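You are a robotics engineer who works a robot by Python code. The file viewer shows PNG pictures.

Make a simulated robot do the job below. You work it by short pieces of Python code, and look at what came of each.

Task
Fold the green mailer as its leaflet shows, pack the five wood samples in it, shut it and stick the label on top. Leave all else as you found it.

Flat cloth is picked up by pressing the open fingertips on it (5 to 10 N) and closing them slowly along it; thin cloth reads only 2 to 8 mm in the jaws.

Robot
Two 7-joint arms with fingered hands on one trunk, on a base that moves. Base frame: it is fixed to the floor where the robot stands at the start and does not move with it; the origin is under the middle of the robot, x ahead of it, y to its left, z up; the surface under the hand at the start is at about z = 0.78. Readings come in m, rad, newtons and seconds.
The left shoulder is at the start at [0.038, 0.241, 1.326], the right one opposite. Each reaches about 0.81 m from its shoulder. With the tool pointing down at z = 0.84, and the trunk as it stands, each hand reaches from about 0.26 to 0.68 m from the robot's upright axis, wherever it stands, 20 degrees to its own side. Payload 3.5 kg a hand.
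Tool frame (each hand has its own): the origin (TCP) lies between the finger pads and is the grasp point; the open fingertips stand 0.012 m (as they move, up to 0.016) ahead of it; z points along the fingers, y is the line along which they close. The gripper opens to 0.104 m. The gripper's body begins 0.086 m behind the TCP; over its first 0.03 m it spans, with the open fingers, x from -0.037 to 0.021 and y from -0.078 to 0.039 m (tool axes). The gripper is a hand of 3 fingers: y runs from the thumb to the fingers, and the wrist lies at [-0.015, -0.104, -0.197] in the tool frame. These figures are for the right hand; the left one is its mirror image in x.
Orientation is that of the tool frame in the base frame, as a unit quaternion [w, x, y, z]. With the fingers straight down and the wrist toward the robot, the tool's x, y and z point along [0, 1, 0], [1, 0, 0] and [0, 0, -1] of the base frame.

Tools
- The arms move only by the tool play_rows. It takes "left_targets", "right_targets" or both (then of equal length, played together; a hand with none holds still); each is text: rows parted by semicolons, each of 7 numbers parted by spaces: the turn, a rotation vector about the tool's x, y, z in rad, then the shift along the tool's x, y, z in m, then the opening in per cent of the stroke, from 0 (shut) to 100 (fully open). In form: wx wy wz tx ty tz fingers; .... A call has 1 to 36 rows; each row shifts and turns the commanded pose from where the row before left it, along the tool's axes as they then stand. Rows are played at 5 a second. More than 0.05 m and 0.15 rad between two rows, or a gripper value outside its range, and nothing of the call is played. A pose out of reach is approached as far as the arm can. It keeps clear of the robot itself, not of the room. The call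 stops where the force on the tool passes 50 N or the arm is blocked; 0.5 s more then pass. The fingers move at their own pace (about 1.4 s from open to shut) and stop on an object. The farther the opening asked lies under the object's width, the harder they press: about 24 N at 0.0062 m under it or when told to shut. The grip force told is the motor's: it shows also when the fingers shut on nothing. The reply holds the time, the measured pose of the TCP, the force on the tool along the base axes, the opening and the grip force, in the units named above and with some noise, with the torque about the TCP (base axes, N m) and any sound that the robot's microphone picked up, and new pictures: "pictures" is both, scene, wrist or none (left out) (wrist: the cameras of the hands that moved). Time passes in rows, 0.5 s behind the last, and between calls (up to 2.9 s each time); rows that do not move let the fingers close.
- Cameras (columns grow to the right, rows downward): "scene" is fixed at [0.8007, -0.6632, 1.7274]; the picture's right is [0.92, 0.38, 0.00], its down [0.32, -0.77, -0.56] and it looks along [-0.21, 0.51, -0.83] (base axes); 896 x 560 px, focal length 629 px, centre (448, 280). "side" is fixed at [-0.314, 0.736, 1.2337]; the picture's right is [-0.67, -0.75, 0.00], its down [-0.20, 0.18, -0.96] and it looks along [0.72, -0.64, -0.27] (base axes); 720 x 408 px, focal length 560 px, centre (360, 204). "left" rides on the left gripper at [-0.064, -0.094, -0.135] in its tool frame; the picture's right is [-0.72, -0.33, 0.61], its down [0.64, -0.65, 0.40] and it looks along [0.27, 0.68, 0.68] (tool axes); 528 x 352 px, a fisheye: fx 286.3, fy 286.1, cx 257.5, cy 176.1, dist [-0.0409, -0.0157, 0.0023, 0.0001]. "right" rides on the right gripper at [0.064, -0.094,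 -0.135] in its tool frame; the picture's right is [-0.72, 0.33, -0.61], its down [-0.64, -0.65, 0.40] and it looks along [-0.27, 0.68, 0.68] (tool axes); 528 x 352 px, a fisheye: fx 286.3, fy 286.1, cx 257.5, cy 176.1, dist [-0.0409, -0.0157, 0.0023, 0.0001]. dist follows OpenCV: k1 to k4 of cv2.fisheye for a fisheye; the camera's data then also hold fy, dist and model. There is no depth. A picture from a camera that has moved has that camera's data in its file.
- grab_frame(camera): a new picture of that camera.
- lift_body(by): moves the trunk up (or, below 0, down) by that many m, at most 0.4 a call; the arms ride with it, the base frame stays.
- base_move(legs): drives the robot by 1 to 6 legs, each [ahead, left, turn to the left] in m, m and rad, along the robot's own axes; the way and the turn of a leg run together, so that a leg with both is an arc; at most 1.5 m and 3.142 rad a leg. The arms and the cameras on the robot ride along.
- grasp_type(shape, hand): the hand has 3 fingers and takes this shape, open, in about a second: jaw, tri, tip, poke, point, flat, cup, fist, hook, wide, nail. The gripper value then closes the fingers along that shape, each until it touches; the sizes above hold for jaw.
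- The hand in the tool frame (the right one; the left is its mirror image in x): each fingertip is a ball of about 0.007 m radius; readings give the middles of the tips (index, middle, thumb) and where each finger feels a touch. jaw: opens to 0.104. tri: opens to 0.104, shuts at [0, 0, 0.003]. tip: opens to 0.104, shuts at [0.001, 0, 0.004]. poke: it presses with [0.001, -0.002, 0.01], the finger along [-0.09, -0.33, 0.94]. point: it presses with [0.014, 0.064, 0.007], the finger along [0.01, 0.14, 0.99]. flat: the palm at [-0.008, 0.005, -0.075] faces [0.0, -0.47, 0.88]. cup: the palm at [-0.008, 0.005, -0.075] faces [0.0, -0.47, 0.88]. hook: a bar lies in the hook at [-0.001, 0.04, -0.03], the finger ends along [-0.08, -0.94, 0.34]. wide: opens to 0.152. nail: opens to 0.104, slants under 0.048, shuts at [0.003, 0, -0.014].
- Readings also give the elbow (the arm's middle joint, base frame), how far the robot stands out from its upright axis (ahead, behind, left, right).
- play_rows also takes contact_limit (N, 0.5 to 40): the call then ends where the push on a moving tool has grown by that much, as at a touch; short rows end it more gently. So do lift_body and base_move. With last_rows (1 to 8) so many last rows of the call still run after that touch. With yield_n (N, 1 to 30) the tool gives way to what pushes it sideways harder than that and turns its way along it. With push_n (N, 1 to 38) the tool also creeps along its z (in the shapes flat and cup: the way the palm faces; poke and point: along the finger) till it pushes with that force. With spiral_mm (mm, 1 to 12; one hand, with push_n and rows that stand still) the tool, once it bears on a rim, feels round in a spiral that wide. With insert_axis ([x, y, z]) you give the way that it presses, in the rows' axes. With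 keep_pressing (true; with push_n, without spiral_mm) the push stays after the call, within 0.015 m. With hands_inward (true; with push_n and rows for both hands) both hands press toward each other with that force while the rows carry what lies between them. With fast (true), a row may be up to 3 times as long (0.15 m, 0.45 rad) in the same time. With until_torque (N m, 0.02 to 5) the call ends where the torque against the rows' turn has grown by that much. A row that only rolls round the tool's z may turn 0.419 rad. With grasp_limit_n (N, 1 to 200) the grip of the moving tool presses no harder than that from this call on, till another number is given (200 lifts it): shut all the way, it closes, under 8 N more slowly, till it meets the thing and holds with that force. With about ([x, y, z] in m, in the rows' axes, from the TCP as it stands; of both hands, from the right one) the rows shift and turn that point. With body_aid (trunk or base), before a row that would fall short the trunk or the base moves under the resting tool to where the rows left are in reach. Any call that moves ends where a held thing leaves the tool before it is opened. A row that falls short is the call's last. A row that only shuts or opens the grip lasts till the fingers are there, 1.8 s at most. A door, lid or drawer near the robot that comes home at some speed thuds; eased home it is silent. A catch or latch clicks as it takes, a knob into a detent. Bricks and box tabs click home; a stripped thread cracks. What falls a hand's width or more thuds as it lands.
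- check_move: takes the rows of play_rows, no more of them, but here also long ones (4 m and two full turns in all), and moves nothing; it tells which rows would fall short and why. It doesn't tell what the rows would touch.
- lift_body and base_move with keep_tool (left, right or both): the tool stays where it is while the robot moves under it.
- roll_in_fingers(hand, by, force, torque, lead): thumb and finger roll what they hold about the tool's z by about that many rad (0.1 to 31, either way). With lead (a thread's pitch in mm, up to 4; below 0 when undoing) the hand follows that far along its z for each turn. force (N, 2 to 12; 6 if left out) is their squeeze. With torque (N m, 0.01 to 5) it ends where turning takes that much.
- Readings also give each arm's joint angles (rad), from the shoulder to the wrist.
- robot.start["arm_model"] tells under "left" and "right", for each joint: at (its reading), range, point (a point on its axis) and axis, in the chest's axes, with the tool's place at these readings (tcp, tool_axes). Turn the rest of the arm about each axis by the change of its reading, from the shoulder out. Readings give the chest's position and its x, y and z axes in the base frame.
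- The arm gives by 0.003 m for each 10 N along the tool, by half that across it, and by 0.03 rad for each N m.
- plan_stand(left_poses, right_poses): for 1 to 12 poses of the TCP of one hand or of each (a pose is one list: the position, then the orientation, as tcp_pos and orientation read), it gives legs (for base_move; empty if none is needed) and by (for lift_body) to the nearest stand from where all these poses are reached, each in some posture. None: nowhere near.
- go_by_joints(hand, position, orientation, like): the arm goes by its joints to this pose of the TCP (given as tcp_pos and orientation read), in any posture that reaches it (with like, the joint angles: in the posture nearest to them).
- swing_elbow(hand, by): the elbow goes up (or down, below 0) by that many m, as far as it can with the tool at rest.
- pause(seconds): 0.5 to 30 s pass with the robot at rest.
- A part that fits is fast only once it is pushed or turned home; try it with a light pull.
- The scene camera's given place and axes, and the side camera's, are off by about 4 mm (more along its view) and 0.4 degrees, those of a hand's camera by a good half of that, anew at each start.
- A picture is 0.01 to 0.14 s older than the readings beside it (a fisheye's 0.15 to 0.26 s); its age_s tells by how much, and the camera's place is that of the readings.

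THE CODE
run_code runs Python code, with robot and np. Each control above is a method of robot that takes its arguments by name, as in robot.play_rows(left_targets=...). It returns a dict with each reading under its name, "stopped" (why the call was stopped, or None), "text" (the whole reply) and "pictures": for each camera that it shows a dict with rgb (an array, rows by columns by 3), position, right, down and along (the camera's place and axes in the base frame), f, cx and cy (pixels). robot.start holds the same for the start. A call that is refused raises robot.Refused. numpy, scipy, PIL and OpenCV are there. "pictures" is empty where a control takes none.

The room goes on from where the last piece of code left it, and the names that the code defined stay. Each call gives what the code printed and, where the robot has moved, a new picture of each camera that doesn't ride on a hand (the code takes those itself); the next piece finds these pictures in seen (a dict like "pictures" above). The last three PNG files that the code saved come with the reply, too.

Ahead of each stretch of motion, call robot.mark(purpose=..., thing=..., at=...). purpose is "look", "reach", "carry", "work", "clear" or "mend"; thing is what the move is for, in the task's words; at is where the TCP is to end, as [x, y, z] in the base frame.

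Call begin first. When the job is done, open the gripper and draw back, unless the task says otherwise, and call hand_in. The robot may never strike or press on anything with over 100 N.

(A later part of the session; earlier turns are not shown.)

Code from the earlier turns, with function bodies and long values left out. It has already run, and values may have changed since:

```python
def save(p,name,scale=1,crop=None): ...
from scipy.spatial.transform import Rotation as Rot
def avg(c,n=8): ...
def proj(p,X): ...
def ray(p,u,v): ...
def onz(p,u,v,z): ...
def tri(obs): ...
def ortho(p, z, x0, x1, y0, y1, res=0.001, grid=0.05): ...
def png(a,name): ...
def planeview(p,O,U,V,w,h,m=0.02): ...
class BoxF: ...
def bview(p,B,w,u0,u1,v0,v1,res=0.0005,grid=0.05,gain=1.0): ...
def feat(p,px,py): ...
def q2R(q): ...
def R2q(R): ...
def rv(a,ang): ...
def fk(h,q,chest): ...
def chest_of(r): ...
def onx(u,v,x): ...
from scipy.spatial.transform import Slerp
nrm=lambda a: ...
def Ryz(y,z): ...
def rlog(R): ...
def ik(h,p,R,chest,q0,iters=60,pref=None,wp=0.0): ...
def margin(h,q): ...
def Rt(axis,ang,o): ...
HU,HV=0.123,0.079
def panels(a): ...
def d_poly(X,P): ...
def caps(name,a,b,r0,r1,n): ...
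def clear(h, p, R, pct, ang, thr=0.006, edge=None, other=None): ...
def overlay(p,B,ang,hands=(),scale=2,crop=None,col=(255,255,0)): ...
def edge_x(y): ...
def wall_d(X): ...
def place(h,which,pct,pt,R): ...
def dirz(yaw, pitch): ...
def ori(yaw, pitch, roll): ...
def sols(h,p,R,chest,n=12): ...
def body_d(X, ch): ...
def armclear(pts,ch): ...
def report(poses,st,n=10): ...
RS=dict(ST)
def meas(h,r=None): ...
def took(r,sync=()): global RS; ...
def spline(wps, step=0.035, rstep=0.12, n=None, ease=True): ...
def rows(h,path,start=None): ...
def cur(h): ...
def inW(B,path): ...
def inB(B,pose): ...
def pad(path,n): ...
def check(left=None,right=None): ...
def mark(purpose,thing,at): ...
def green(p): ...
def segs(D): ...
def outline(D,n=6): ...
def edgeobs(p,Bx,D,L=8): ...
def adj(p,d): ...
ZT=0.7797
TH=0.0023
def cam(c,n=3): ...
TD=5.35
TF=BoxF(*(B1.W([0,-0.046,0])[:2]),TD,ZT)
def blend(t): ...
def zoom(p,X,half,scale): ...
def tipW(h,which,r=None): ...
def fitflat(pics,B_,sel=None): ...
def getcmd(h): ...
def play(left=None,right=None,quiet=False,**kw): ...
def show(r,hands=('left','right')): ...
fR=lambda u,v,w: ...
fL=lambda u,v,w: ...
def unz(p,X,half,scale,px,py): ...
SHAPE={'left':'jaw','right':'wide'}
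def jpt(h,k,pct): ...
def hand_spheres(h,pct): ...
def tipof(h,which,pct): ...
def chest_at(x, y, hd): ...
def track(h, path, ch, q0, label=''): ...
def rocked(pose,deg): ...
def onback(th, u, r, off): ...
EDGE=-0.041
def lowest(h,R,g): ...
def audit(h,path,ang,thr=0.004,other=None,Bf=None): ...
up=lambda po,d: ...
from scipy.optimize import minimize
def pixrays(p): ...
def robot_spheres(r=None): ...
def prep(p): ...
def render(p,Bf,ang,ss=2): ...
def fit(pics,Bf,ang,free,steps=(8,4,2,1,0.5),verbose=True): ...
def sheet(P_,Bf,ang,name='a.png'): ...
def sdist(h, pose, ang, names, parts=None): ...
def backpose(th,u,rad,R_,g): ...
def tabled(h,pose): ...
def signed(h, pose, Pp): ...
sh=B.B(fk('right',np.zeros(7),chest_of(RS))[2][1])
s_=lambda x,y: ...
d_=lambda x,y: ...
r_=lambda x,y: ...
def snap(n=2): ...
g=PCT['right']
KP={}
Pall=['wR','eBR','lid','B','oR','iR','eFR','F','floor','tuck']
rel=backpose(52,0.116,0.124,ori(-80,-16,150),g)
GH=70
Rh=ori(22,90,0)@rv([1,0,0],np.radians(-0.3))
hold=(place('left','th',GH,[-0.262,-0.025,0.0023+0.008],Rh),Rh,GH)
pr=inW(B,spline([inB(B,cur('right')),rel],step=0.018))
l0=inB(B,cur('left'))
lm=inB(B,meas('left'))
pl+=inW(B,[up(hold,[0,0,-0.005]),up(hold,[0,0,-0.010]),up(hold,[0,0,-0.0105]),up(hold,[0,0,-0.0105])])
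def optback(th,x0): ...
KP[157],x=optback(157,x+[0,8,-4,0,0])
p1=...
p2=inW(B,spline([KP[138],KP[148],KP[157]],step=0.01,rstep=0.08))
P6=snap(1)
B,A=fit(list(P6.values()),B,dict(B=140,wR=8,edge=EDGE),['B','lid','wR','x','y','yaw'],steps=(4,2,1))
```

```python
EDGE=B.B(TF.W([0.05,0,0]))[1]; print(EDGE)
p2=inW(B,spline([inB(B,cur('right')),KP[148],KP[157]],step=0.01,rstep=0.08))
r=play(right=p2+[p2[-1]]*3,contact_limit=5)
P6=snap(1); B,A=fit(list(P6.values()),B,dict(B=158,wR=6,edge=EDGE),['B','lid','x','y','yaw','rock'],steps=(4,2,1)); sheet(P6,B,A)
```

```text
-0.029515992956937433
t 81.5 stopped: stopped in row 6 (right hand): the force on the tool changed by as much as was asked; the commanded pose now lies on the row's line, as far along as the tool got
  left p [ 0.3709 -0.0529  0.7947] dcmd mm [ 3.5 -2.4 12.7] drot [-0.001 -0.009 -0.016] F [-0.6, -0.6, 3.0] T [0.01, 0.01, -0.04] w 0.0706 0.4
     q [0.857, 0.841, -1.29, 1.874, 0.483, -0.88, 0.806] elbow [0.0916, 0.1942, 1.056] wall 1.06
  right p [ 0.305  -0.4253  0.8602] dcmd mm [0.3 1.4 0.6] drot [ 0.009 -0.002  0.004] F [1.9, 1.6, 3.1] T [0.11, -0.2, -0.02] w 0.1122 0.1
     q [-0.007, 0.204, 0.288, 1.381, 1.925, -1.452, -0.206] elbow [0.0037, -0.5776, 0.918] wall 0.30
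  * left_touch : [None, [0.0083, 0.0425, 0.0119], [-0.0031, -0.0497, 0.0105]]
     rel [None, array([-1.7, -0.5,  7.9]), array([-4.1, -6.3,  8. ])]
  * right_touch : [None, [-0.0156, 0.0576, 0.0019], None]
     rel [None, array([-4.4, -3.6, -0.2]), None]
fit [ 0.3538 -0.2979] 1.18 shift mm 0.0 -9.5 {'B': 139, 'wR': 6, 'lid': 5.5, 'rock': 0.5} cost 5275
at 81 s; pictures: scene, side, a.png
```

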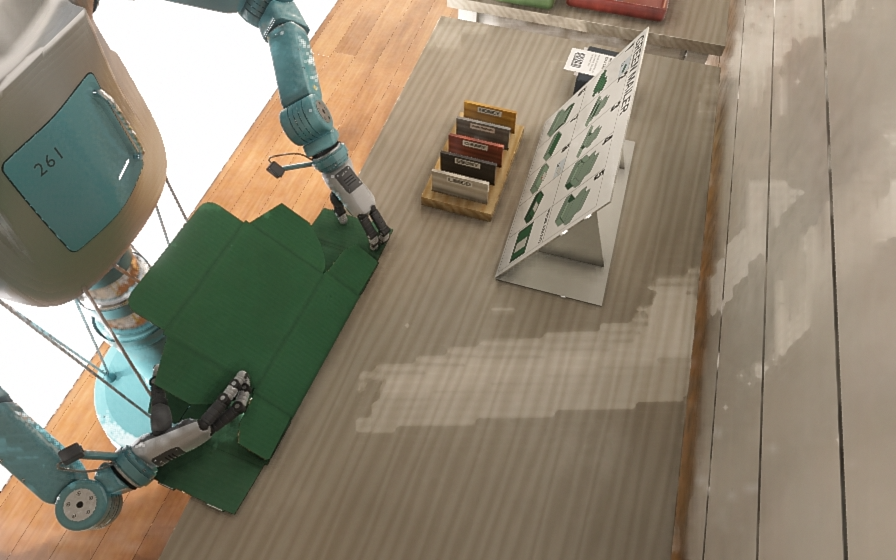

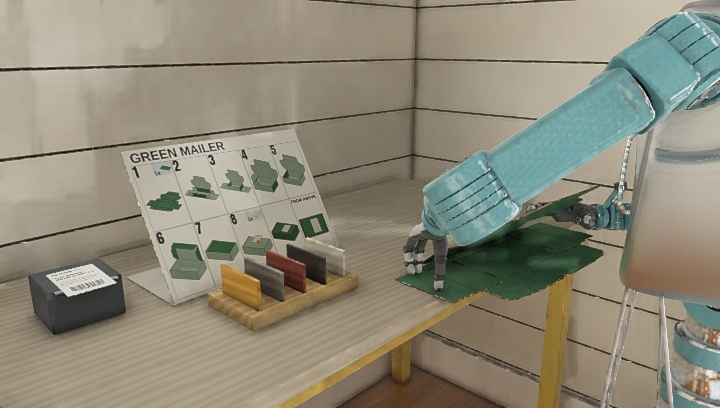

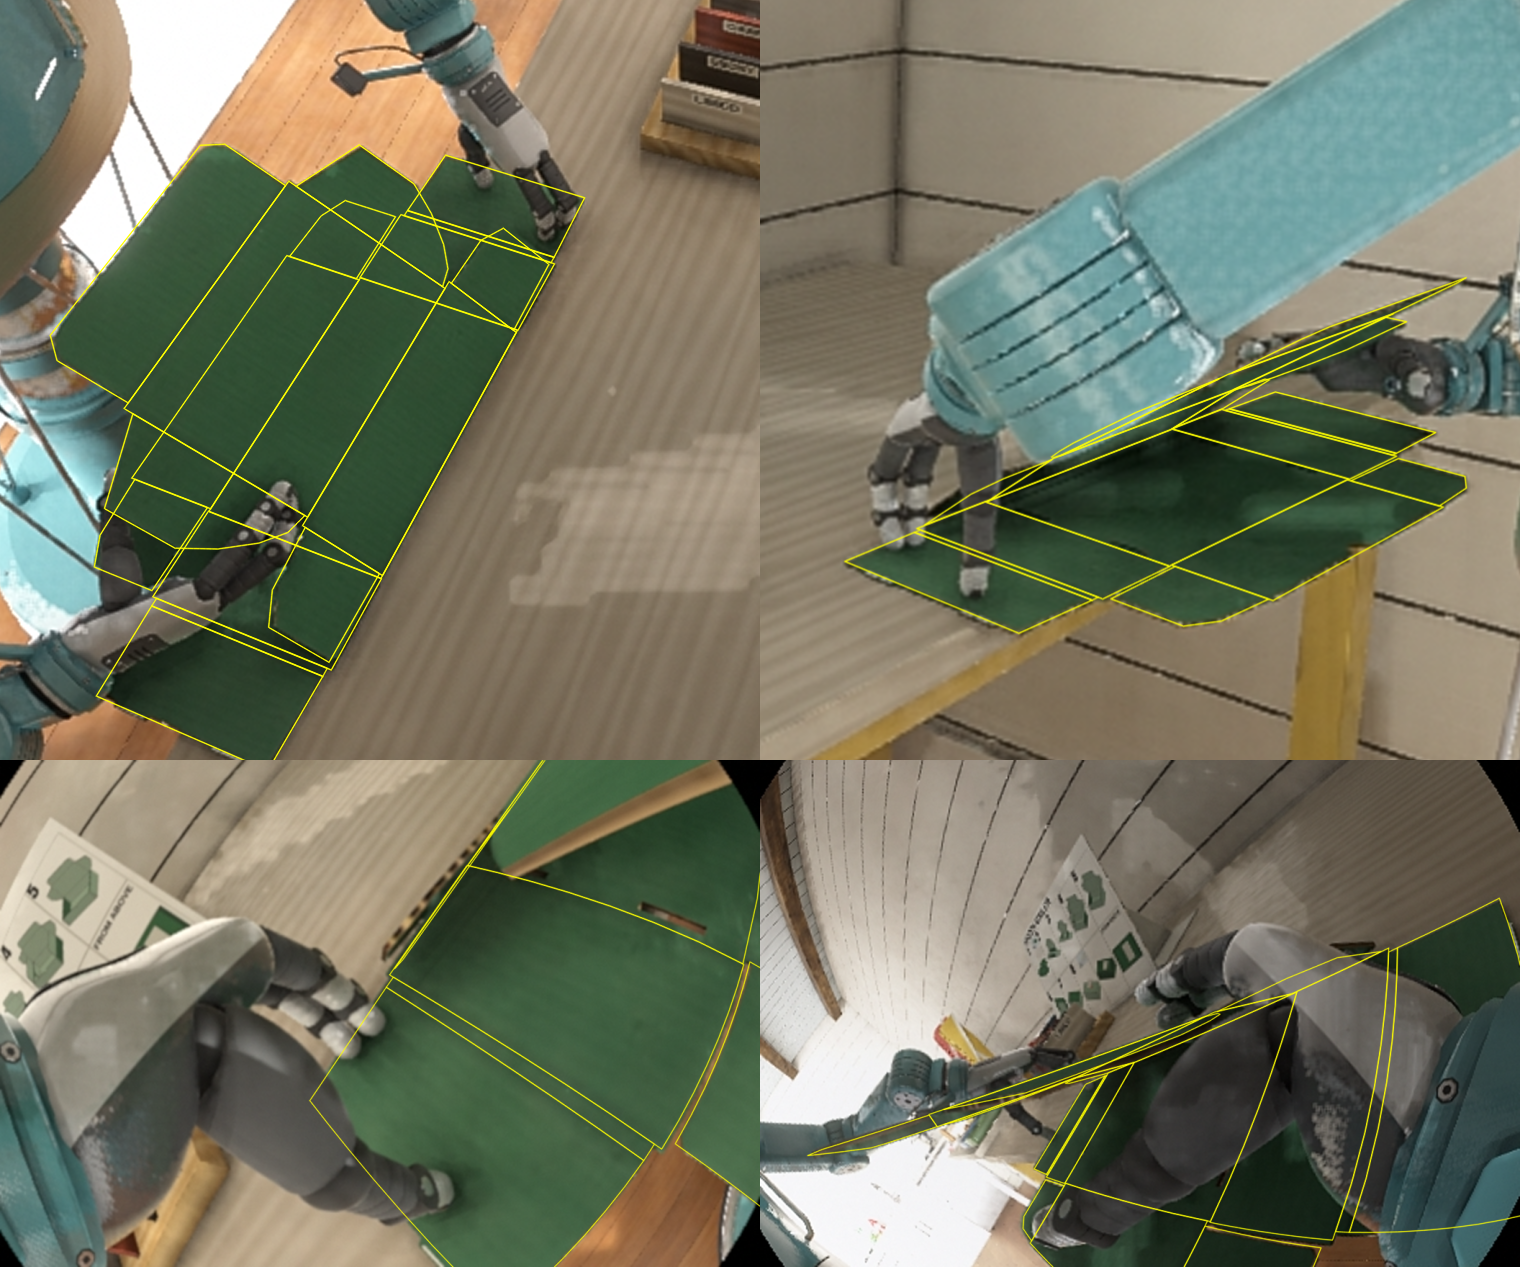

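```python
getcmd('left'); l0=cur('left'); print(l0[0],meas('left')[0],inB(B,l0)[0])
_,A=fit([P6['right'],P6['scene']],B,dict(B=134,lid=11,wR=6,edge=EDGE),['B','lid'],steps=(2,1,0.5))
mark('work','green mailer',l0[0]-[0,0,0.011])
r=play([up(l0,[0,0,-0.005]),up(l0,[0,0,-0.0115]),up(l0,[0,0,-0.0115]),up(l0,[0,0,-0.0115]),up(l0,[0,0,-0.0115])])
sheet(P6,B,A)
```

```text
[ 0.3708 -0.0524  0.7933] [ 0.3709 -0.0529  0.7947] [-0.2451  0.022   0.0136]
fit [ 0.3538 -0.2979] 1.18 shift mm 0.0 0.0 {'B': 136, 'lid': 11, 'wR': 6} cost 2480
t 82.7 stopped: None
  left p [ 0.3745 -0.0532  0.794 ] dcmd mm [ 3.7 -0.8 12.2] drot [ 0.    -0.004 -0.002] F [-0.2, 1.5, 23.3] T [0.21, 0.44, 0.01] w 0.0702 0.8
     q [0.859, 0.831, -1.288, 1.859, 0.489, -0.878, 0.799] elbow [0.0893, 0.1929, 1.0572] wall 1.06
  right p [ 0.3039 -0.4276  0.8615] dcmd mm [-0.8 -0.9  1.9] drot [-0.    -0.005  0.002] F [0.7, 0.3, 3.7] T [0.07, -0.21, 0.03] w 0.1119 0.0
     q [-0.007, 0.208, 0.288, 1.384, 1.92, -1.452, -0.208] elbow [0.0039, -0.5773, 0.92] wall 0.30
  * left_mean force : [-0.65, 0.62, 22.99]
  * left_touch : [[-0.0099, 0.0465, 0.0109], [0.0087, 0.0403, 0.0099], [-0.0025, -0.0519, 0.0103]]
     rel [array([-3. ,  3.8,  6.2]), array([-2. ,  0.5,  7.3]), array([-3.1, -4.6,  8.9])]
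  * right_mean force : [0.41, 0.55, 2.84]
  * right_touch : [None, [-0.0155, 0.0606, 0.0019], None]
     rel [None, array([-3.8, -3.4, -0.8]), None]
at 83 s; pictures: scene, side, a.png
```

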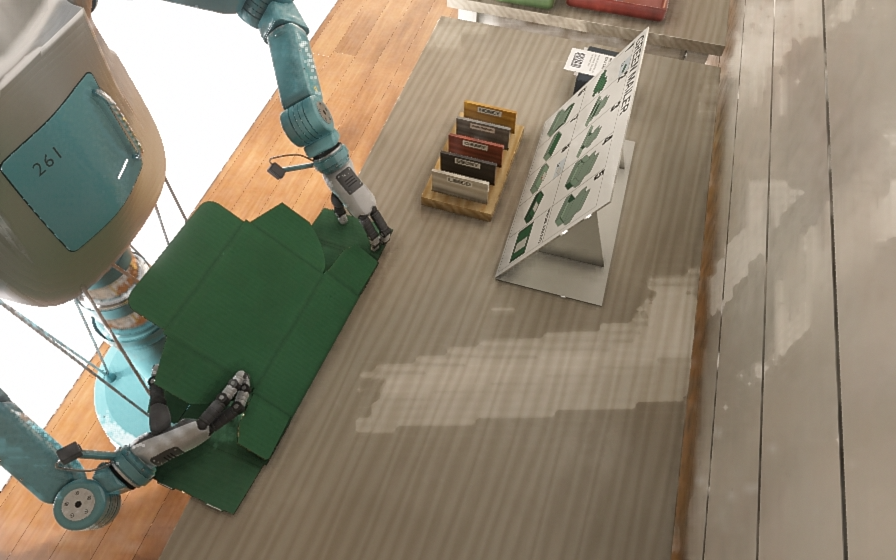

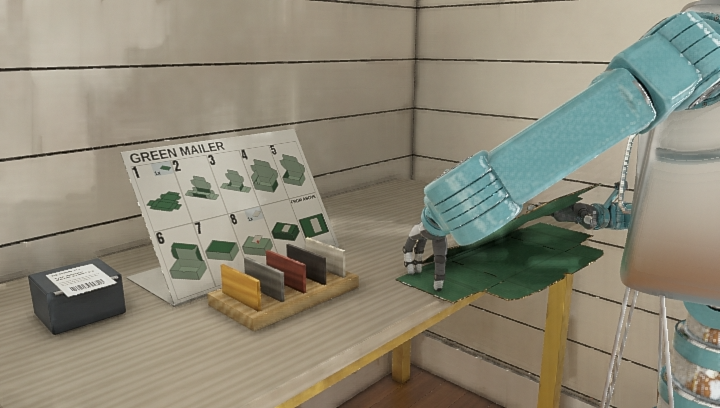

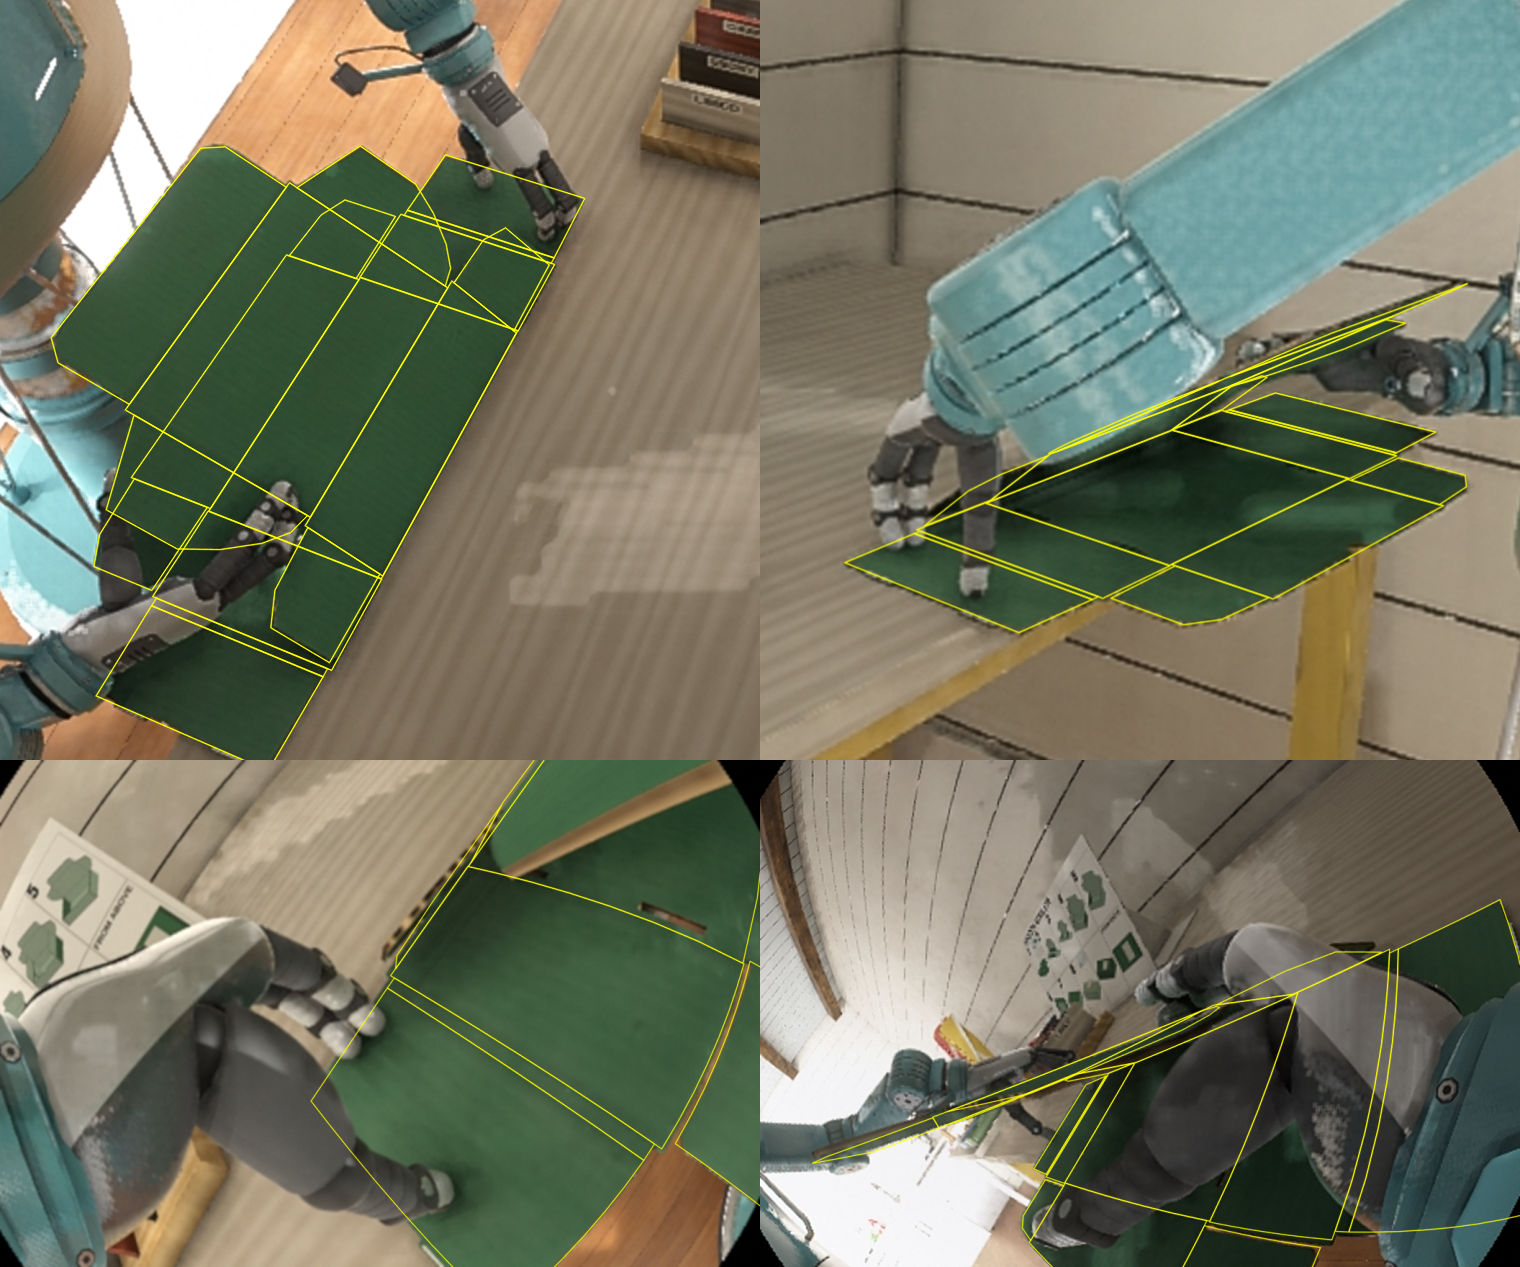

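```python
r=took(robot.pause(seconds=4)); print(r['right_mean force'])
EDGE=B.B(TF.W([0.05,0,0]))[1]
rel=backpose(58,0.116,0.124,ori(-80,-16,150),g)
p3=inW(B,spline([inB(B,cur('right')),KP[138],KP[127],KP[115],KP[100],KP[85],backpose(70,0.114,0.12,ori(-83,-15,146),g),rel],step=0.022,rstep=0.12))
mark('clear','green mailer',p3[-1][0])
r=play(right=p3)
P6=snap(1); B,A=fit(list(P6.values()),B,dict(B=72,lid=4,wR=6,edge=EDGE),['B','lid','wR','x','y','yaw'],steps=(4,2,1,0.5)); sheet(P6,B,A)
```

```text
[0.58, 0.42, 2.53]
t 90.0 stopped: None
  left p [ 0.3745 -0.0535  0.794 ] dcmd mm [ 3.7 -1.1 12.2] drot [ 0.    -0.004 -0.002] F [0.4, 1.1, 22.6] T [0.13, 0.48, -0.04] w 0.0702 0.2
     q [0.859, 0.831, -1.288, 1.859, 0.489, -0.876, 0.799] elbow [0.0893, 0.1929, 1.0572] wall 1.06
  right p [ 0.4743 -0.4173  0.9276] dcmd mm [-0.5  1.1 -0. ] drot [-0.001 -0.001 -0.001] F [-0.4, -0.1, -0.2] T [0.03, -0.01, 0.01] w 0.1119 0.0
     q [0.305, 0.412, 0.023, 1.477, 1.593, -1.114, 1.319] elbow [0.1005, -0.6192, 0.9506] wall 0.25
  * left_touch : [[-0.0099, 0.046, 0.0108], [0.0089, 0.0406, 0.0105], [-0.0015, -0.0512, 0.0097]]
     rel [array([-3. ,  3.3,  6.1]), array([-1.8,  0.8,  7.9]), array([-2.1, -3.9,  8.3])]
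fit [ 0.3518 -0.2985] 0.38 shift mm 0.5 -2.0 {'B': 76, 'lid': -1.0, 'wR': 6} cost 5036
at 90 s; pictures: scene, side, a.png
```

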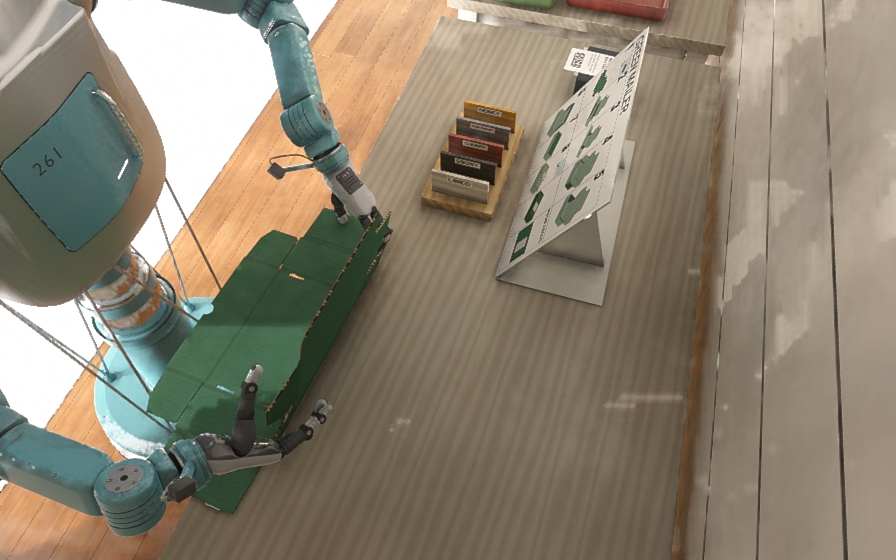

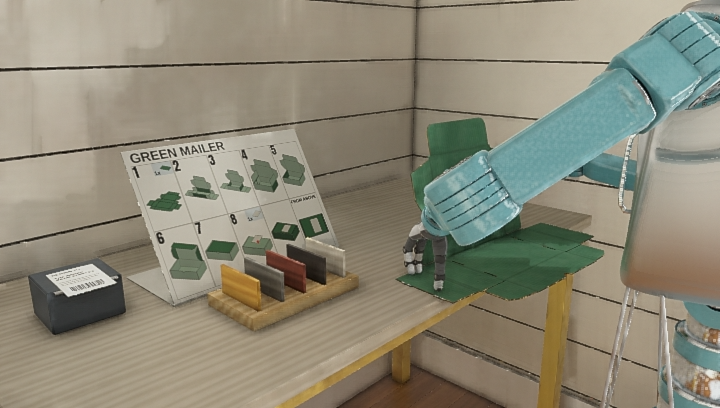

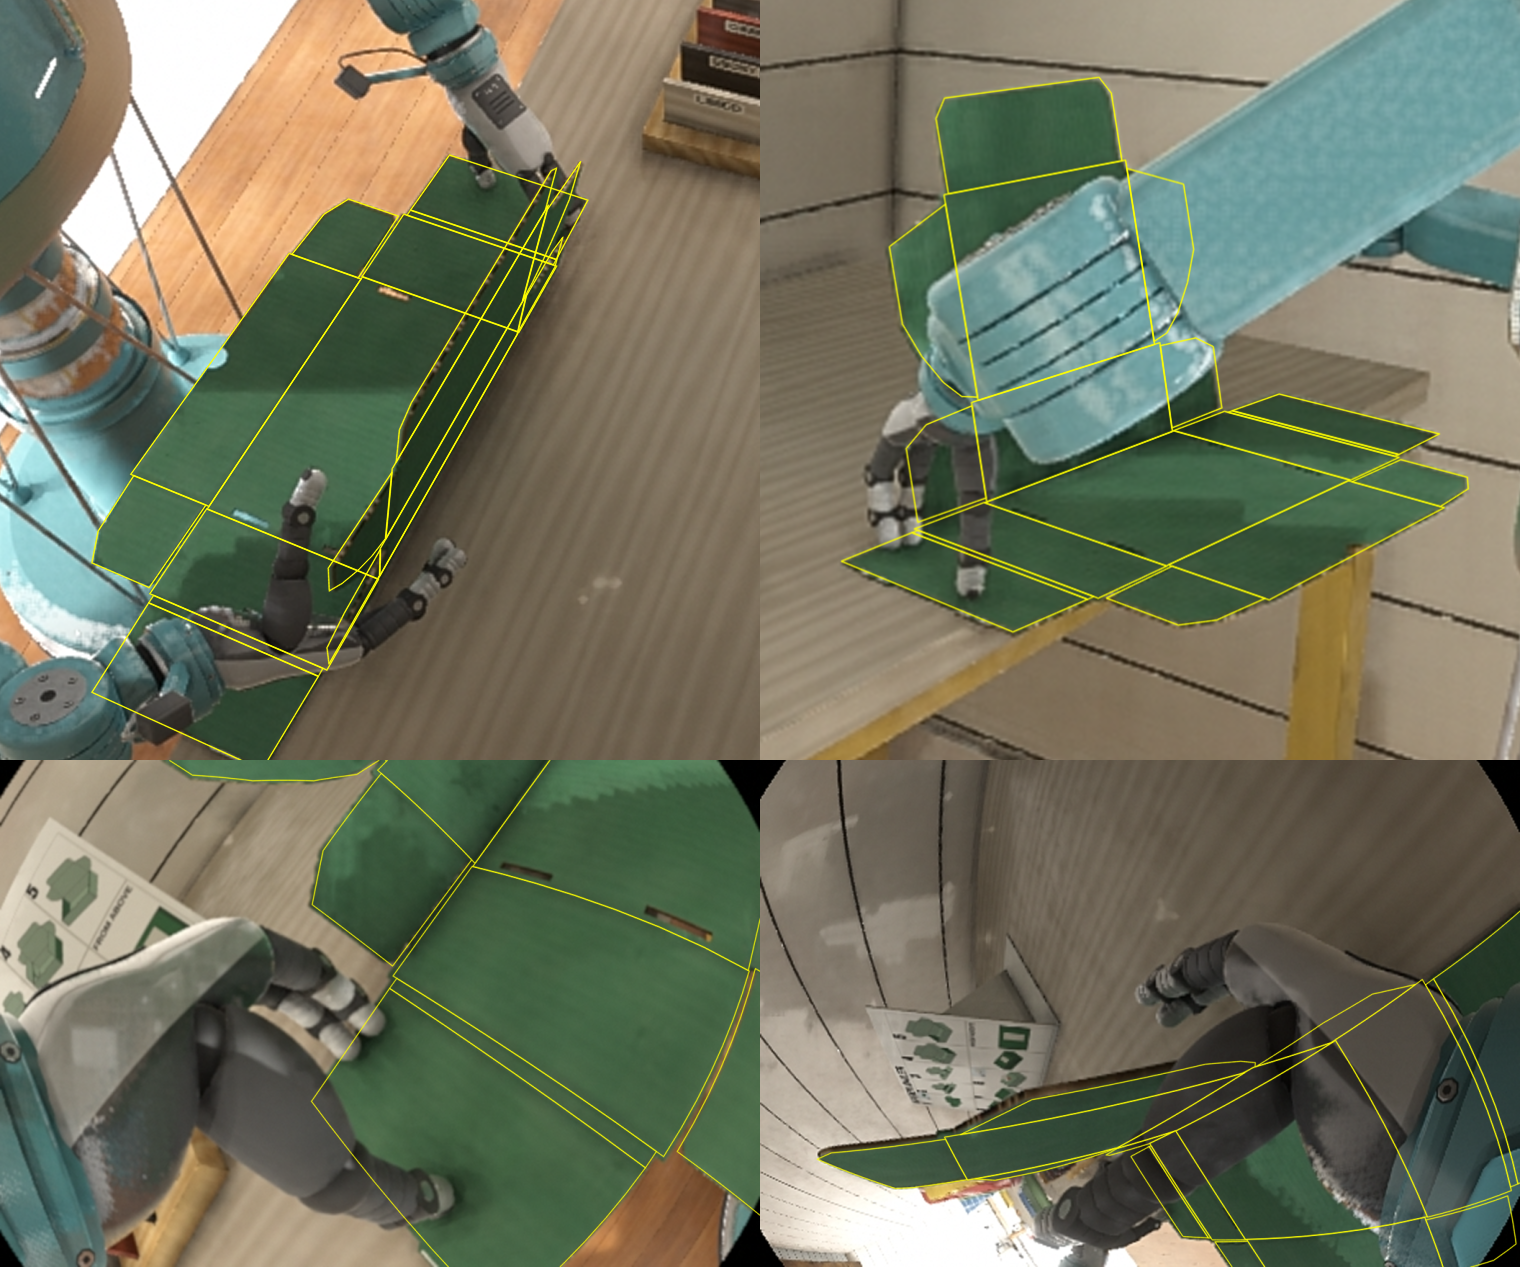

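```python
def optpose(h,g,ang,tip,target,normal,x0,ch,touch,other=None,wt=(15,15,20),fm=0.004,extra=None,verbose=True,rmin=0.36,which=None):
    # turns the hand (yaw,pitch,roll) so that only the tip touches at target; normal points from the panel to the hand
    Pn=panels(ang); shb=B.B(fk(h,np.zeros(7),ch)[2][1]); N,C,r=hand_spheres(h,g); normal=nrm(normal)
    tn=['th3'] if tip=='th' else ['idx3','mid3']; nt=np.array([n not in tn for n in N]); fing=np.array([n[:3] in('idx','mid','th2','th3') for n in N])
    if other is not None:
        N2,C2,r2=hand_spheres('left' if h=='right' else 'right',other[2]); Y=other[0]+C2@other[1].T
    def mkp(x):
        R_=ori(*x); p=place(h,tip,g,target,R_)
        ks=['th'] if tip=='th' else ['idx','mid']
        off=min((p+R_@tipof(h,k,g)-target)@normal for k in ks)
        return (p+normal*(0.008-off),R_,g)
    def cst(x):
        po=mkp(x); X=po[0]+C@po[1].T; c=0
        for nme,Pp in Pn.items():
            k=nt if nme in touch else np.ones(len(N),bool)
            c+=(np.maximum(np.where(fing,fm,0.012)[k]-(d_poly(X[k],Pp)-r[k]-TH/2),0)**2).sum()*3e5
        c+=max(0.006-tabled(h,po),0)**2*1e6
        if other is not None: c+=(np.maximum(0.02-(np.linalg.norm(X[::2,None]-Y[None,::2],axis=2)-r[::2,None]-r2[None,::2]),0)**2).sum()*3e4
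        c+=(np.maximum(0.04-(body_d(B.W(X),ch)-r),0)**2).sum()*2e4
        wr=X[N.index('wrist')]; d=np.linalg.norm(wr-shb); c+=max(d-0.54,0)**2*1e4+max(rmin-d,0)**2*1e3
        if extra: c+=extra(po)
        return c+(((x-x0)/wt)**2).sum()*0.5
    x0=np.array(x0,float); s=minimize(lambda z:cst(x0+z*10),np.zeros(3),method='Powell',options=dict(xtol=0.05,ftol=2e-3)); x=x0+s.x*10; po=mkp(x)
    if verbose: print(x.round(0),'%.1f'%s.fun,clear(h,*po,ang,0.004,edge=EDGE,other=other),'reach %.2f'%np.linalg.norm(po[0]+po[1]@C[N.index('wrist')]-shb))
    return po,x
Bold=B; EDGE=-0.055
B=BoxF(*(TF.W([-0.003,0.055,0])[:2]),TD,ZT); print(B.o)
GH=60; Rh=ori(65,90,0)@rv([1,0,0],np.radians(-0.3))
hold=(place('left','th',GH,[-0.098,-0.002,0.0023+0.008],Rh),Rh,GH); print([hold[0]+Rh@tipof('left',k,GH) for k in ['idx','mid','th']])
print(clear('left',*hold,dict(B=76,F=135),0.012,edge=EDGE))
def onfront(th,u,r):
    t=np.radians(th); return np.array([u,-HV-r*np.cos(t),0.001+r*np.sin(t)]),np.array([0,-np.sin(t),-np.cos(t)])
for stand in [(-0.083,-0.272,5.9),(-0.14,-0.28,5.9)]:
    ch=chest_at(*stand); x=np.array([-55,-5,150]); KF=[]
    for th in (0,30,60,90,115,133):
        po,x=optpose('right',g,dict(B=76,F=th),'fing',*onfront(th,0.05,0.058),x+[0,4,0],ch,['F'],other=hold); KF.append(po)
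    track('right',inW(B,spline([inB(B,cur('right'))]+KF)),ch,RS['right_joint angles'])
```

```text
[ 0.3867 -0.2965  0.7797]
[array([-0.0266,  0.0245,  0.01  ]), array([-0.0333,  0.0403,  0.0089]), array([-0.098 , -0.002 ,  0.0103])]
['mid3-floor 0', 'th1-F 5', 'mid3-table 2']
[-56.  12. 162.] 79.6 ['idx3-F -8'] reach 0.28
[-30.  55. 148.] 19.5 ['idx3-F -7'] reach 0.35
[-29.  86. 162.] 15.2 ['idx3-F -7', 'wrist-other.wrist -9'] reach 0.48
[-25.  58. 147.] 2.9 ['idx3-F 0', 'th3-other.palm 22'] reach 0.37
[-32.  60. 136.] 0.3 ['idx3-F 0', 'th3-other.palm 19'] reach 0.38
[-35.  62. 130.] 0.1 ['idx3-F 0', 'th2-other.palm 19'] reach 0.39
 err 0.084 margin 0.01 wall 0.25 body -0.10 elbow z 0.94 q [ 0.2  -0.31 -0.56  1.86 -0.76 -1.94  2.03]
[ -4.  29. 135.] 21.0 ['idx3-F -7'] reach 0.40
[ -3.  59. 131.] 14.0 ['idx3-F -7'] reach 0.44
[ -5.  32. 122.] 2.4 ['idx3-F 0'] reach 0.40
[ -5.  36. 122.] 0.0 ['idx3-F 0'] reach 0.41
[ -8.  39. 117.] 0.1 ['idx3-F 0', 'th3-other.palm 18'] reach 0.42
[-11.  42. 112.] 0.0 ['mid3-F 0', 'th3-other.th1 17'] reach 0.44
 err 0.000 margin 0.01 wall 0.26 body -0.10 elbow z 0.92 q [ 0.27 -0.22 -0.69  1.65 -0.86 -1.71  2.54]
at 90 s; pictures: none, as the robot has not moved
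```

```python
def d_signed(X,P,normal):
    n=nrm(np.cross(P[1]-P[0],P[2]-P[1])); h=(X-P[0])@n*np.sign(n@normal); d=d_poly(X,P)
    return np.where(np.isclose(np.abs(h),d)&(h<0)&(h>-0.03),h,d)
def optpose(h,g,ang,tip,target,normal,x0,ch,touch,other=None,wt=(15,15,20),fm=0.003,extra=None,verbose=True,rmin=0.33,gap=0.008):
    Pn=panels(ang); shb=B.B(fk(h,np.zeros(7),ch)[2][1]); N,C,r=hand_spheres(h,g); normal=nrm(normal)
    ks=['th'] if tip=='th' else ['idx','mid'] if tip=='fing' else ['idx','mid','th']
    tn=[k+'3' for k in ks]; nt=np.array([n not in tn for n in N]); fing=np.array([n[:3] in('idx','mid','th2','th3') for n in N])
    own=np.array([n[:-1] in ks for n in N])
    if other is not None:
        N2,C2,r2=hand_spheres('left' if h=='right' else 'right',other[2]); Y=other[0]+C2@other[1].T
    def mkp(x):
        R_=ori(*x); p=place(h,tip if tip!='all' else 'tcp',g,target,R_)
        off=min((p+R_@tipof(h,k,g)-target)@normal for k in ks)
        return (p+normal*(gap-off),R_,g)
    def cst(x):
        po=mkp(x); X=po[0]+C@po[1].T; c=0
        for nme,Pp in Pn.items():
            d=d_poly(X,Pp); mg=np.where(fing,fm,0.012)
            if nme==touch[0]: d=np.where(own,d_signed(X,Pp,normal),d)
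            if nme in touch: mg=np.where(nt,mg,-0.001)
            c+=(np.maximum(mg-(d-r-TH/2),0)**2).sum()*2e5
        c+=max(0.006-tabled(h,po),0)**2*1e6
        if other is not None: c+=(np.maximum(0.02-(np.linalg.norm(X[::2,None]-Y[None,::2],axis=2)-r[::2,None]-r2[None,::2]),0)**2).sum()*3e4
        c+=(np.maximum(0.04-(body_d(B.W(X),ch)-r),0)**2).sum()*2e4
        wr=X[N.index('wrist')]; d=np.linalg.norm(wr-shb); c+=max(d-0.54,0)**2*1e4+max(rmin-d,0)**2*1e3
        if extra: c+=extra(po)
        return c+(((x-x0)/wt)**2).sum()*0.5
    x0=np.array(x0,float); s=minimize(lambda z:cst(x0+z*10),np.zeros(3),method='Nelder-Mead',options=dict(xatol=0.05,fatol=0.02,initial_simplex=np.r_[np.zeros((1,3)),np.eye(3)*0.8])); x=x0+s.x*10; po=mkp(x)
    if verbose: print(x.round(0),'%.1f'%s.fun,clear(h,*po,ang,0.004,edge=EDGE,other=other),'reach %.2f'%np.linalg.norm(po[0]+po[1]@C[N.index('wrist')]-shb))
    return po,x
ch=chest_of(RS); KF=[]; gF=55
for th,x0 in [(0,(-55,-10,100)),(30,(-52,-5,100)),(60,(-48,5,100)),(90,(-45,15,100)),(112,(-45,25,100)),(132,(-45,35,100))]:
    po,x=optpose('right',gF,dict(B=76,F=th),'fing',*onfront(th,0.055,0.057),x0,ch,['F'],other=hold); KF.append(po)
r0=inB(B,cur('right')); Rm=Slerp([0,1],Rot.from_matrix([r0[1],KF[0][1]]))
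wps=[r0,(r0[0]+[0.10,-0.01,0.0],r0[1],g),(np.array([0.25,-0.04,0.12]),Rm(0.4).as_matrix(),65),(np.array([0.16,-0.215,0.05]),Rm(0.85).as_matrix(),gF),up(KF[0],[0.035,-0.05,-0.012]),up(KF[0],[0,0,-0.012])]
pr=inW(B,spline(wps)); print(len(pr))
audit('right',pr,dict(B=76),0.008,Bf=Bold); print(); audit('right',pr,dict(B=76),0.008,other=inW(B,[hold])[0])
pf=inW(B,spline([wps[-1]]+KF,step=0.016,rstep=0.1))
q=track('right',pr,ch,RS['right_joint angles']); track('right',pf,ch,q); check(right=pr+pf[::2])
```

```text
[-59. -24.  98.] 0.5 ['idx3-F 0'] reach 0.53
[-58.  -7.  99.] 0.1 ['idx3-F 0'] reach 0.43
[-61.  -1. 112.] 0.7 ['idx3-F 0'] reach 0.35
[-67.  13. 106.] 1.3 ['idx3-F 0'] reach 0.32
[-63.  17.  91.] 0.9 ['mid3-F 0'] reach 0.35
[-39.  49. 120.] 1.0 ['idx3-F 0'] reach 0.33
21
   right 14 ['mid2-eFR -9']
   right 15 ['idx2-eFR -9']
   right 16 ['idx3-F 8', 'idx3-eFR 6']

   right 0 ['mid2-eBR 2', 'mid3-wR -5']
 err 0.000 margin 0.04 wall 0.21 body -0.05 elbow z 0.94 q [-0.2  -0.36  0.61  0.99  2.1  -1.47 -0.8 ]
 err 0.000 margin 0.01 wall 0.41 body -0.10 elbow z 0.94 q [-0.21 -0.39 -0.43  2.14 -0.83 -1.36  1.73]
every row is in reach
right fingertips at the last pose, as now bent (base frame): [[0.356, -0.371, 0.831], [0.343, -0.373, 0.82], [0.302, -0.261, 0.869]]
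at 90 s; pictures: scene, side
```

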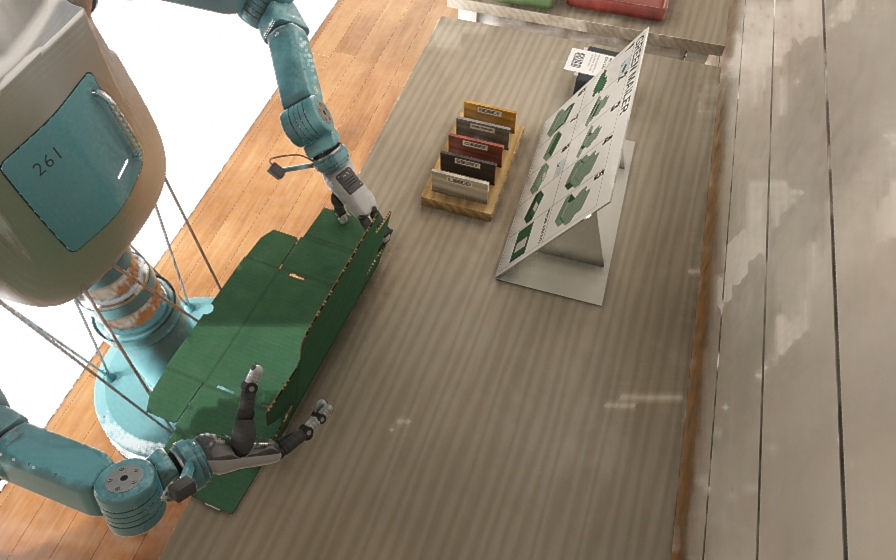

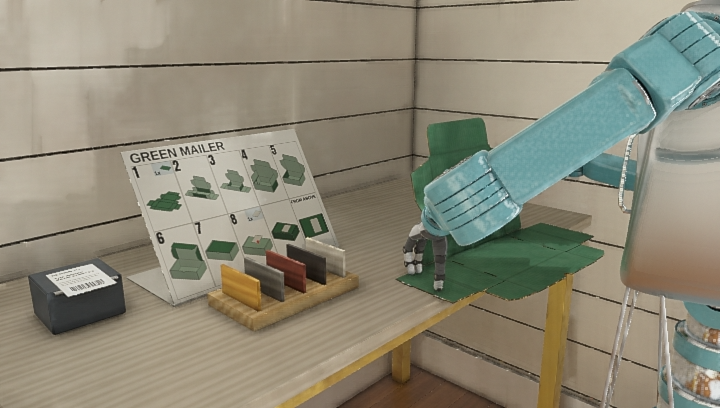

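```python
def track(h,path,ch,q0,label=''):
    q=np.array(q0,float); rec=[]
    def score(q,pts): return min(margin(h,q).min(),0.5)+3*min(armclear(pts,ch),0.08)+2*min(wall_d(pts[3]),0.22)+2*min(pts[3][2],0.92)
    for p,R,g_ in path:
        q,e,pts=ik(h,p,R,ch,q,40)
        for k in range(2):
            pp,RR,pts,axs=fk(h,q,ch); J=np.r_[np.cross(axs,pp-pts).T,axs.T]; nv=np.linalg.svd(J)[2][-1]; best=(score(q,pts)-50*e,q,e,pts)
            for sg in (1,-1):
                q2,e2,pts2=ik(h,p,R,ch,q+sg*0.12*nv,15); sc=score(q2,pts2)-50*e2
                if sc>best[0]+0.003: best=(sc,q2,e2,pts2)
            _,q,e,pts=best
        rec.append((e,margin(h,q).min(),wall_d(pts[3]),armclear(pts,ch),pts[3][2]))
    rec=np.array(rec); print(label,'err %.3f margin %.2f wall %.2f body %.2f elbow z %.2f'%(rec[:,0].max(),rec[:,1].min(),rec[:,2].min(),rec[:,3].min(),rec[:,4].min()),'q',q.round(2))
    return q
def wid(h): return 0.152 if SHAPE[h]=='wide' else 0.104
def mirror(po):
    M=np.diag([-1.,1,1]); return (M@po[0],M@po[1]@M,po[2])
def sidepts(al,ph,a,d):
    # right side: outer face points (u,w) and normals of the outer wall (a below its top) and the inner wall (d from its top)
    e=lambda t:np.array([np.cos(np.radians(t)),np.sin(np.radians(t))])
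    T=np.array([HU,0.001])+0.077*e(al); T2=T+0.0065*e(al+ph/2)
    return T-a*e(al),e(al-90),T2+d*e(al+ph),e(al+ph-90)
def sidepose(h,al,ph,a,d,v,lam,gap=0.0078,tw=0):
    A_,nA,C_,nC=sidepts(al,ph,a,d); A_=A_+nA*gap; C_=C_+nC*gap
    y2=C_-A_; L=np.linalg.norm(y2); y2/=L; y=np.array([y2[0],0,y2[1]]); zin=np.array([-y2[1],0,y2[0]])
    z=np.array([0,1,0])*np.cos(np.radians(lam))+zin*np.sin(np.radians(lam)); R_=Ryz(y,z)
    g_=np.clip((L-0.0145)/wid(h)*100,0,100)
    # the leading finger bears
    t=[R_@tipof('right',k,g_) for k in ('idx','mid')]; n3=np.array([nC[0],0,nC[1]]); tt=min(t,key=lambda x:x@n3)
    T=R_@tipof('right','th',g_); pa=np.array([A_[0],v,A_[1]])-T; pc=np.array([C_[0],v,C_[1]])-tt
    n1=np.array([nA[0],0,nA[1]])
    p=(pa+pc)/2; p[1]=pa[1]
    if abs(n1@n3)<0.9:
        s=np.linalg.solve([[n1[0],n1[2]],[n3[0],n3[2]]],[pa@n1,pc@n3]); p[0],p[2]=s
    po=(p,R_,g_); return po if h=='right' else mirror(po)
def onear(t,th,wall,d,hh,s=1):
    # outer face point of an ear (t=-1 front, 1 back), d from its crease, hh along the wall
    Pp=panels({('F' if t<0 else 'B'):wall,'e%sR'%('F' if t<0 else 'B'):th})['e%sR'%('F' if t<0 else 'B')]
    e1=nrm(Pp[1]-Pp[0]); e2=nrm(Pp[4]-Pp[0]); e1=nrm(e1-e2*(e1@e2)); n=np.cross(e1,e2)*(-t)
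    return (Pp[0]+e1*d+e2*(hh-0.003))*[s,1,1],n*[s,1,1]
AW=dict(B=77,F=77,eFR=78,eBR=78)
SK=[(0,0,0.03,0.04,-0.066,18),(25,0,0.03,0.04,-0.058,22),(55,0,0.03,0.04,-0.04,30),(85,5,0.028,0.04,-0.02,40),(89,45,0.028,0.04,-0.01,48),(89,90,0.028,0.04,-0.005,55),(89,130,0.03,0.04,0,60),(89,160,0.035,0.04,0,60),(90,178,0.038,0.04,0,60)]
KS=[]
for k in SK:
    po=sidepose('right',*k); KS.append(po); print(k[:2],round(po[2]),clear('right',*po,dict(AW,oR=k[0],iR=k[1],eFR=max(78,k[0]),eBR=max(78,k[0])),0.004,edge=EDGE,other=hold))
for stand in [(-0.083,-0.272,5.9),(-0.14,-0.28,5.9)]:
    ch=chest_at(*stand)
    q=track('right',inW(B,spline([r0]+wps[1:]+KF)),ch,RS['right_joint angles'],'front'); track('right',inW(B,spline([KF[3]]+KS)),ch,q,'side')
```

```text
(0, 0) 41 ['th3-oR 3', 'idx3-iR -3', 'mid3-table -1']
(25, 0) 41 ['th3-oR 3', 'idx3-iR -3']
(55, 0) 41 ['th3-oR 3', 'idx3-iR -3']
(85, 5) 40 ['th3-eFR 3', 'th3-oR 3', 'idx3-iR -2']
(89, 45) 40 ['th3-eFR 3', 'th3-oR 0', 'idx3-iR 0']
(89, 90) 34 ['th3-oR 0', 'idx3-iR 0']
(89, 130) 24 ['th3-oR 0', 'idx3-iR 0']
(89, 160) 14 ['th3-oR 0', 'idx3-iR -0']
(90, 178) 6 ['th3-oR 0', 'idx3-iR 0']
front err 0.000 margin 0.24 wall 0.21 body -0.05 elbow z 0.91 q [ 0.02 -0.02 -0.66  2.14  2.52  1.67 -1.07]
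side err 0.012 margin 0.01 wall 0.22 body -0.06 elbow z 0.91 q [ 0.23  0.53 -0.3   1.93  0.92 -1.18 -1.33]
front err 0.000 margin 0.09 wall 0.18 body -0.03 elbow z 0.92 q [ 0.17 -0.08 -0.57  1.97  2.59  1.63 -1.11]
side err 0.000 margin 0.01 wall 0.22 body -0.06 elbow z 0.93 q [ 0.46  0.54 -0.44  1.7   1.   -1.1  -1.35]
at 90 s; pictures: none, as the robot has not moved
```

```python
Rp=rv([1,0,0],np.radians(12))@ori(95.4,90,0)
pp_=lambda v,w=0.02:(place('left','th',100,[-0.065,v,w],Rp),Rp,100)
print([pp_(0.0755)[0]+Rp@tipof('left',k,100) for k in ['idx','mid','th']])
l0=cur('left'); lm=meas('left')
toW=lambda Bf,po:inW(Bf,[po])[0]
w=[l0,(lm[0]+[-0.004,0,0.018],l0[1],l0[2]),toW(Bold,(np.array([-0.13,0.02,0.045]),rv([1,0,0],0.1)@ori(58,90,0),85)),toW(Bold,pp_(0.05,0.026)),toW(Bold,pp_(0.072))]
pl=spline(w); audit('left',pl[1:],dict(B=76),0.006,Bf=Bold)
def bl(t):
    o=Bold.o*(1-t)+B.o*t; return BoxF(o[0],o[1],Bold.deg*(1-t)+B.deg*t,ZT)
pl+=[toW(bl(t),pp_(0.0755)) for t in (0.15,0.45,0.75,0.93,1.0)]
r0=inB(B,cur('right')); Rm=Slerp([0,1],Rot.from_matrix([r0[1],KF[0][1]]))
wps=[r0,(r0[0]+[0.105,-0.005,0.0],r0[1],g),(np.array([0.255,-0.06,0.125]),Rm(0.35).as_matrix(),65),(np.array([0.20,-0.225,0.065]),Rm(0.7).as_matrix(),gF),up(KF[0],[0.06,-0.075,0.0]),up(KF[0],[0.02,-0.03,-0.014]),up(KF[0],[0,0,-0.012])]
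pr=inW(B,spline(wps)); print(len(pl),len(pr))
audit('right',pr,dict(B=76),0.008,Bf=Bold); print(); audit('right',pr[3:],dict(B=76),0.008,other=pl[3:])
check(pl,pr)
```

```text
[array([0.0504, 0.0587, 0.0159]), array([0.053 , 0.0759, 0.0177]), array([-0.065 ,  0.0755,  0.02  ])]
   left 14 ['mid3-B 3']
21 23
   right 15 ['mid3-eFR 2']
   right 16 ['mid3-eFR 4']
   right 17 ['idx3-eFR 7']

every row is in reach
left fingertips at the last pose, as now bent (base frame): [[0.45, -0.326, 0.794], [0.467, -0.324, 0.799], [0.457, -0.237, 0.8]]
right fingertips at the last pose, as now bent (base frame): [[0.269, -0.376, 0.758], [0.27, -0.368, 0.743], [0.152, -0.326, 0.769]]
at 90 s; pictures: scene, side
```

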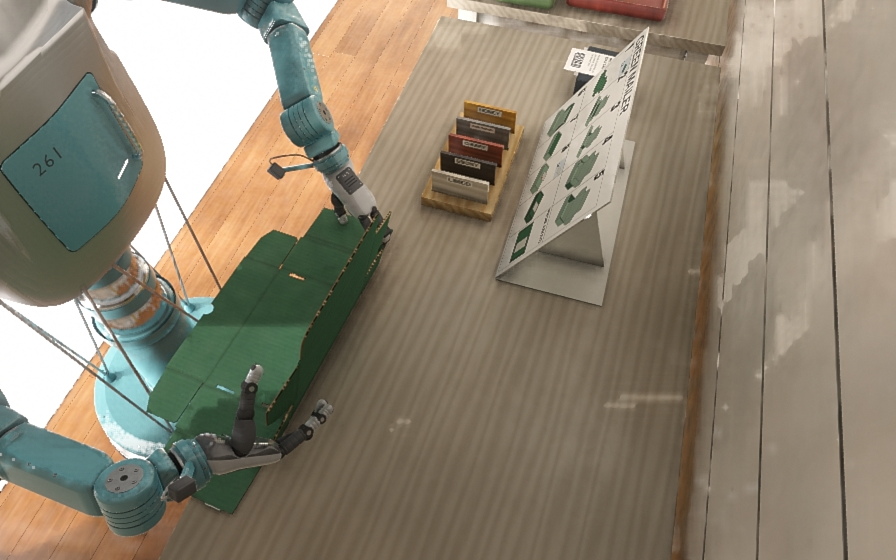

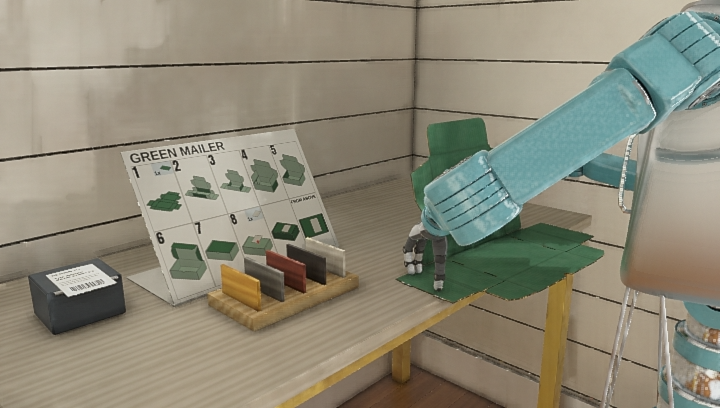

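```python
wps[3]=up(wps[3],[0,-0.02,0.0]); wps[4]=up(wps[4],[0.0,-0.02,0.0]); wps[5]=up(wps[5],[0,-0.012,-0.002])
pr=inW(B,spline(wps,n=28)); audit('right',pr,dict(B=76),0.008,Bf=Bold)
pl2=inW(B,spline([pp_(0.0755),up(hold,[0.003,0.005,0.012]),up(hold,[0,0,0.002])])+[up(hold,[0,0,-0.005]),up(hold,[-0.001,-0.001,-0.0105]),up(hold,[-0.001,-0.001,-0.0105])])
print(len(pl+pl2),len(pr))
mark('carry','green mailer',pl[-1][0])
r=play(pl+pl2,pr)
P6=snap(1); B,A=fit(list(P6.values()),B,dict(B=76,wR=6),['B','lid','x','y','yaw'],steps=(4,2,1,0.5)); sheet(P6,B,A); print(B.B(TF.o))
```

```text
31 28
t 96.8 stopped: None
  left p [ 0.3959 -0.235   0.7945] dcmd mm [ 2.1 -3.8 12.4] drot [0.001 0.002 0.002] F [1.1, -0.7, 22.8] T [0.59, 0.37, 0.0] w 0.0609 0.1
     q [1.203, 0.374, -1.632, 1.456, 1.122, -0.646, 0.021] elbow [0.2062, 0.0844, 1.079] wall 0.94
  right p [ 0.2112 -0.3496  0.7607] dcmd mm [ 0.6 -0.3  0.4] drot [-0.002 -0.004  0.003] F [0.6, 0.4, -0.4] T [-0.01, 0.02, 0.01] w 0.0842 0.1
     q [-0.293, -0.042, -0.073, 0.997, 2.813, -1.236, -1.087] elbow [-0.0876, -0.5024, 0.9265] wall 0.38
  * left_touch : [None, [0.0091, 0.0359, 0.0127], [-0.0038, -0.0431, 0.0109]]
     rel [None, array([-1.8, -1.3,  8.3]), array([-3.4, -5.5,  8.1])]
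fit [ 0.3853 -0.2971] 5.95 shift mm 0.5 -1.5 {'B': 68, 'wR': 6, 'lid': -1.0} cost 4838
[ 0.0019 -0.0535  0.    ]
at 97 s; pictures: scene, side, a.png
```

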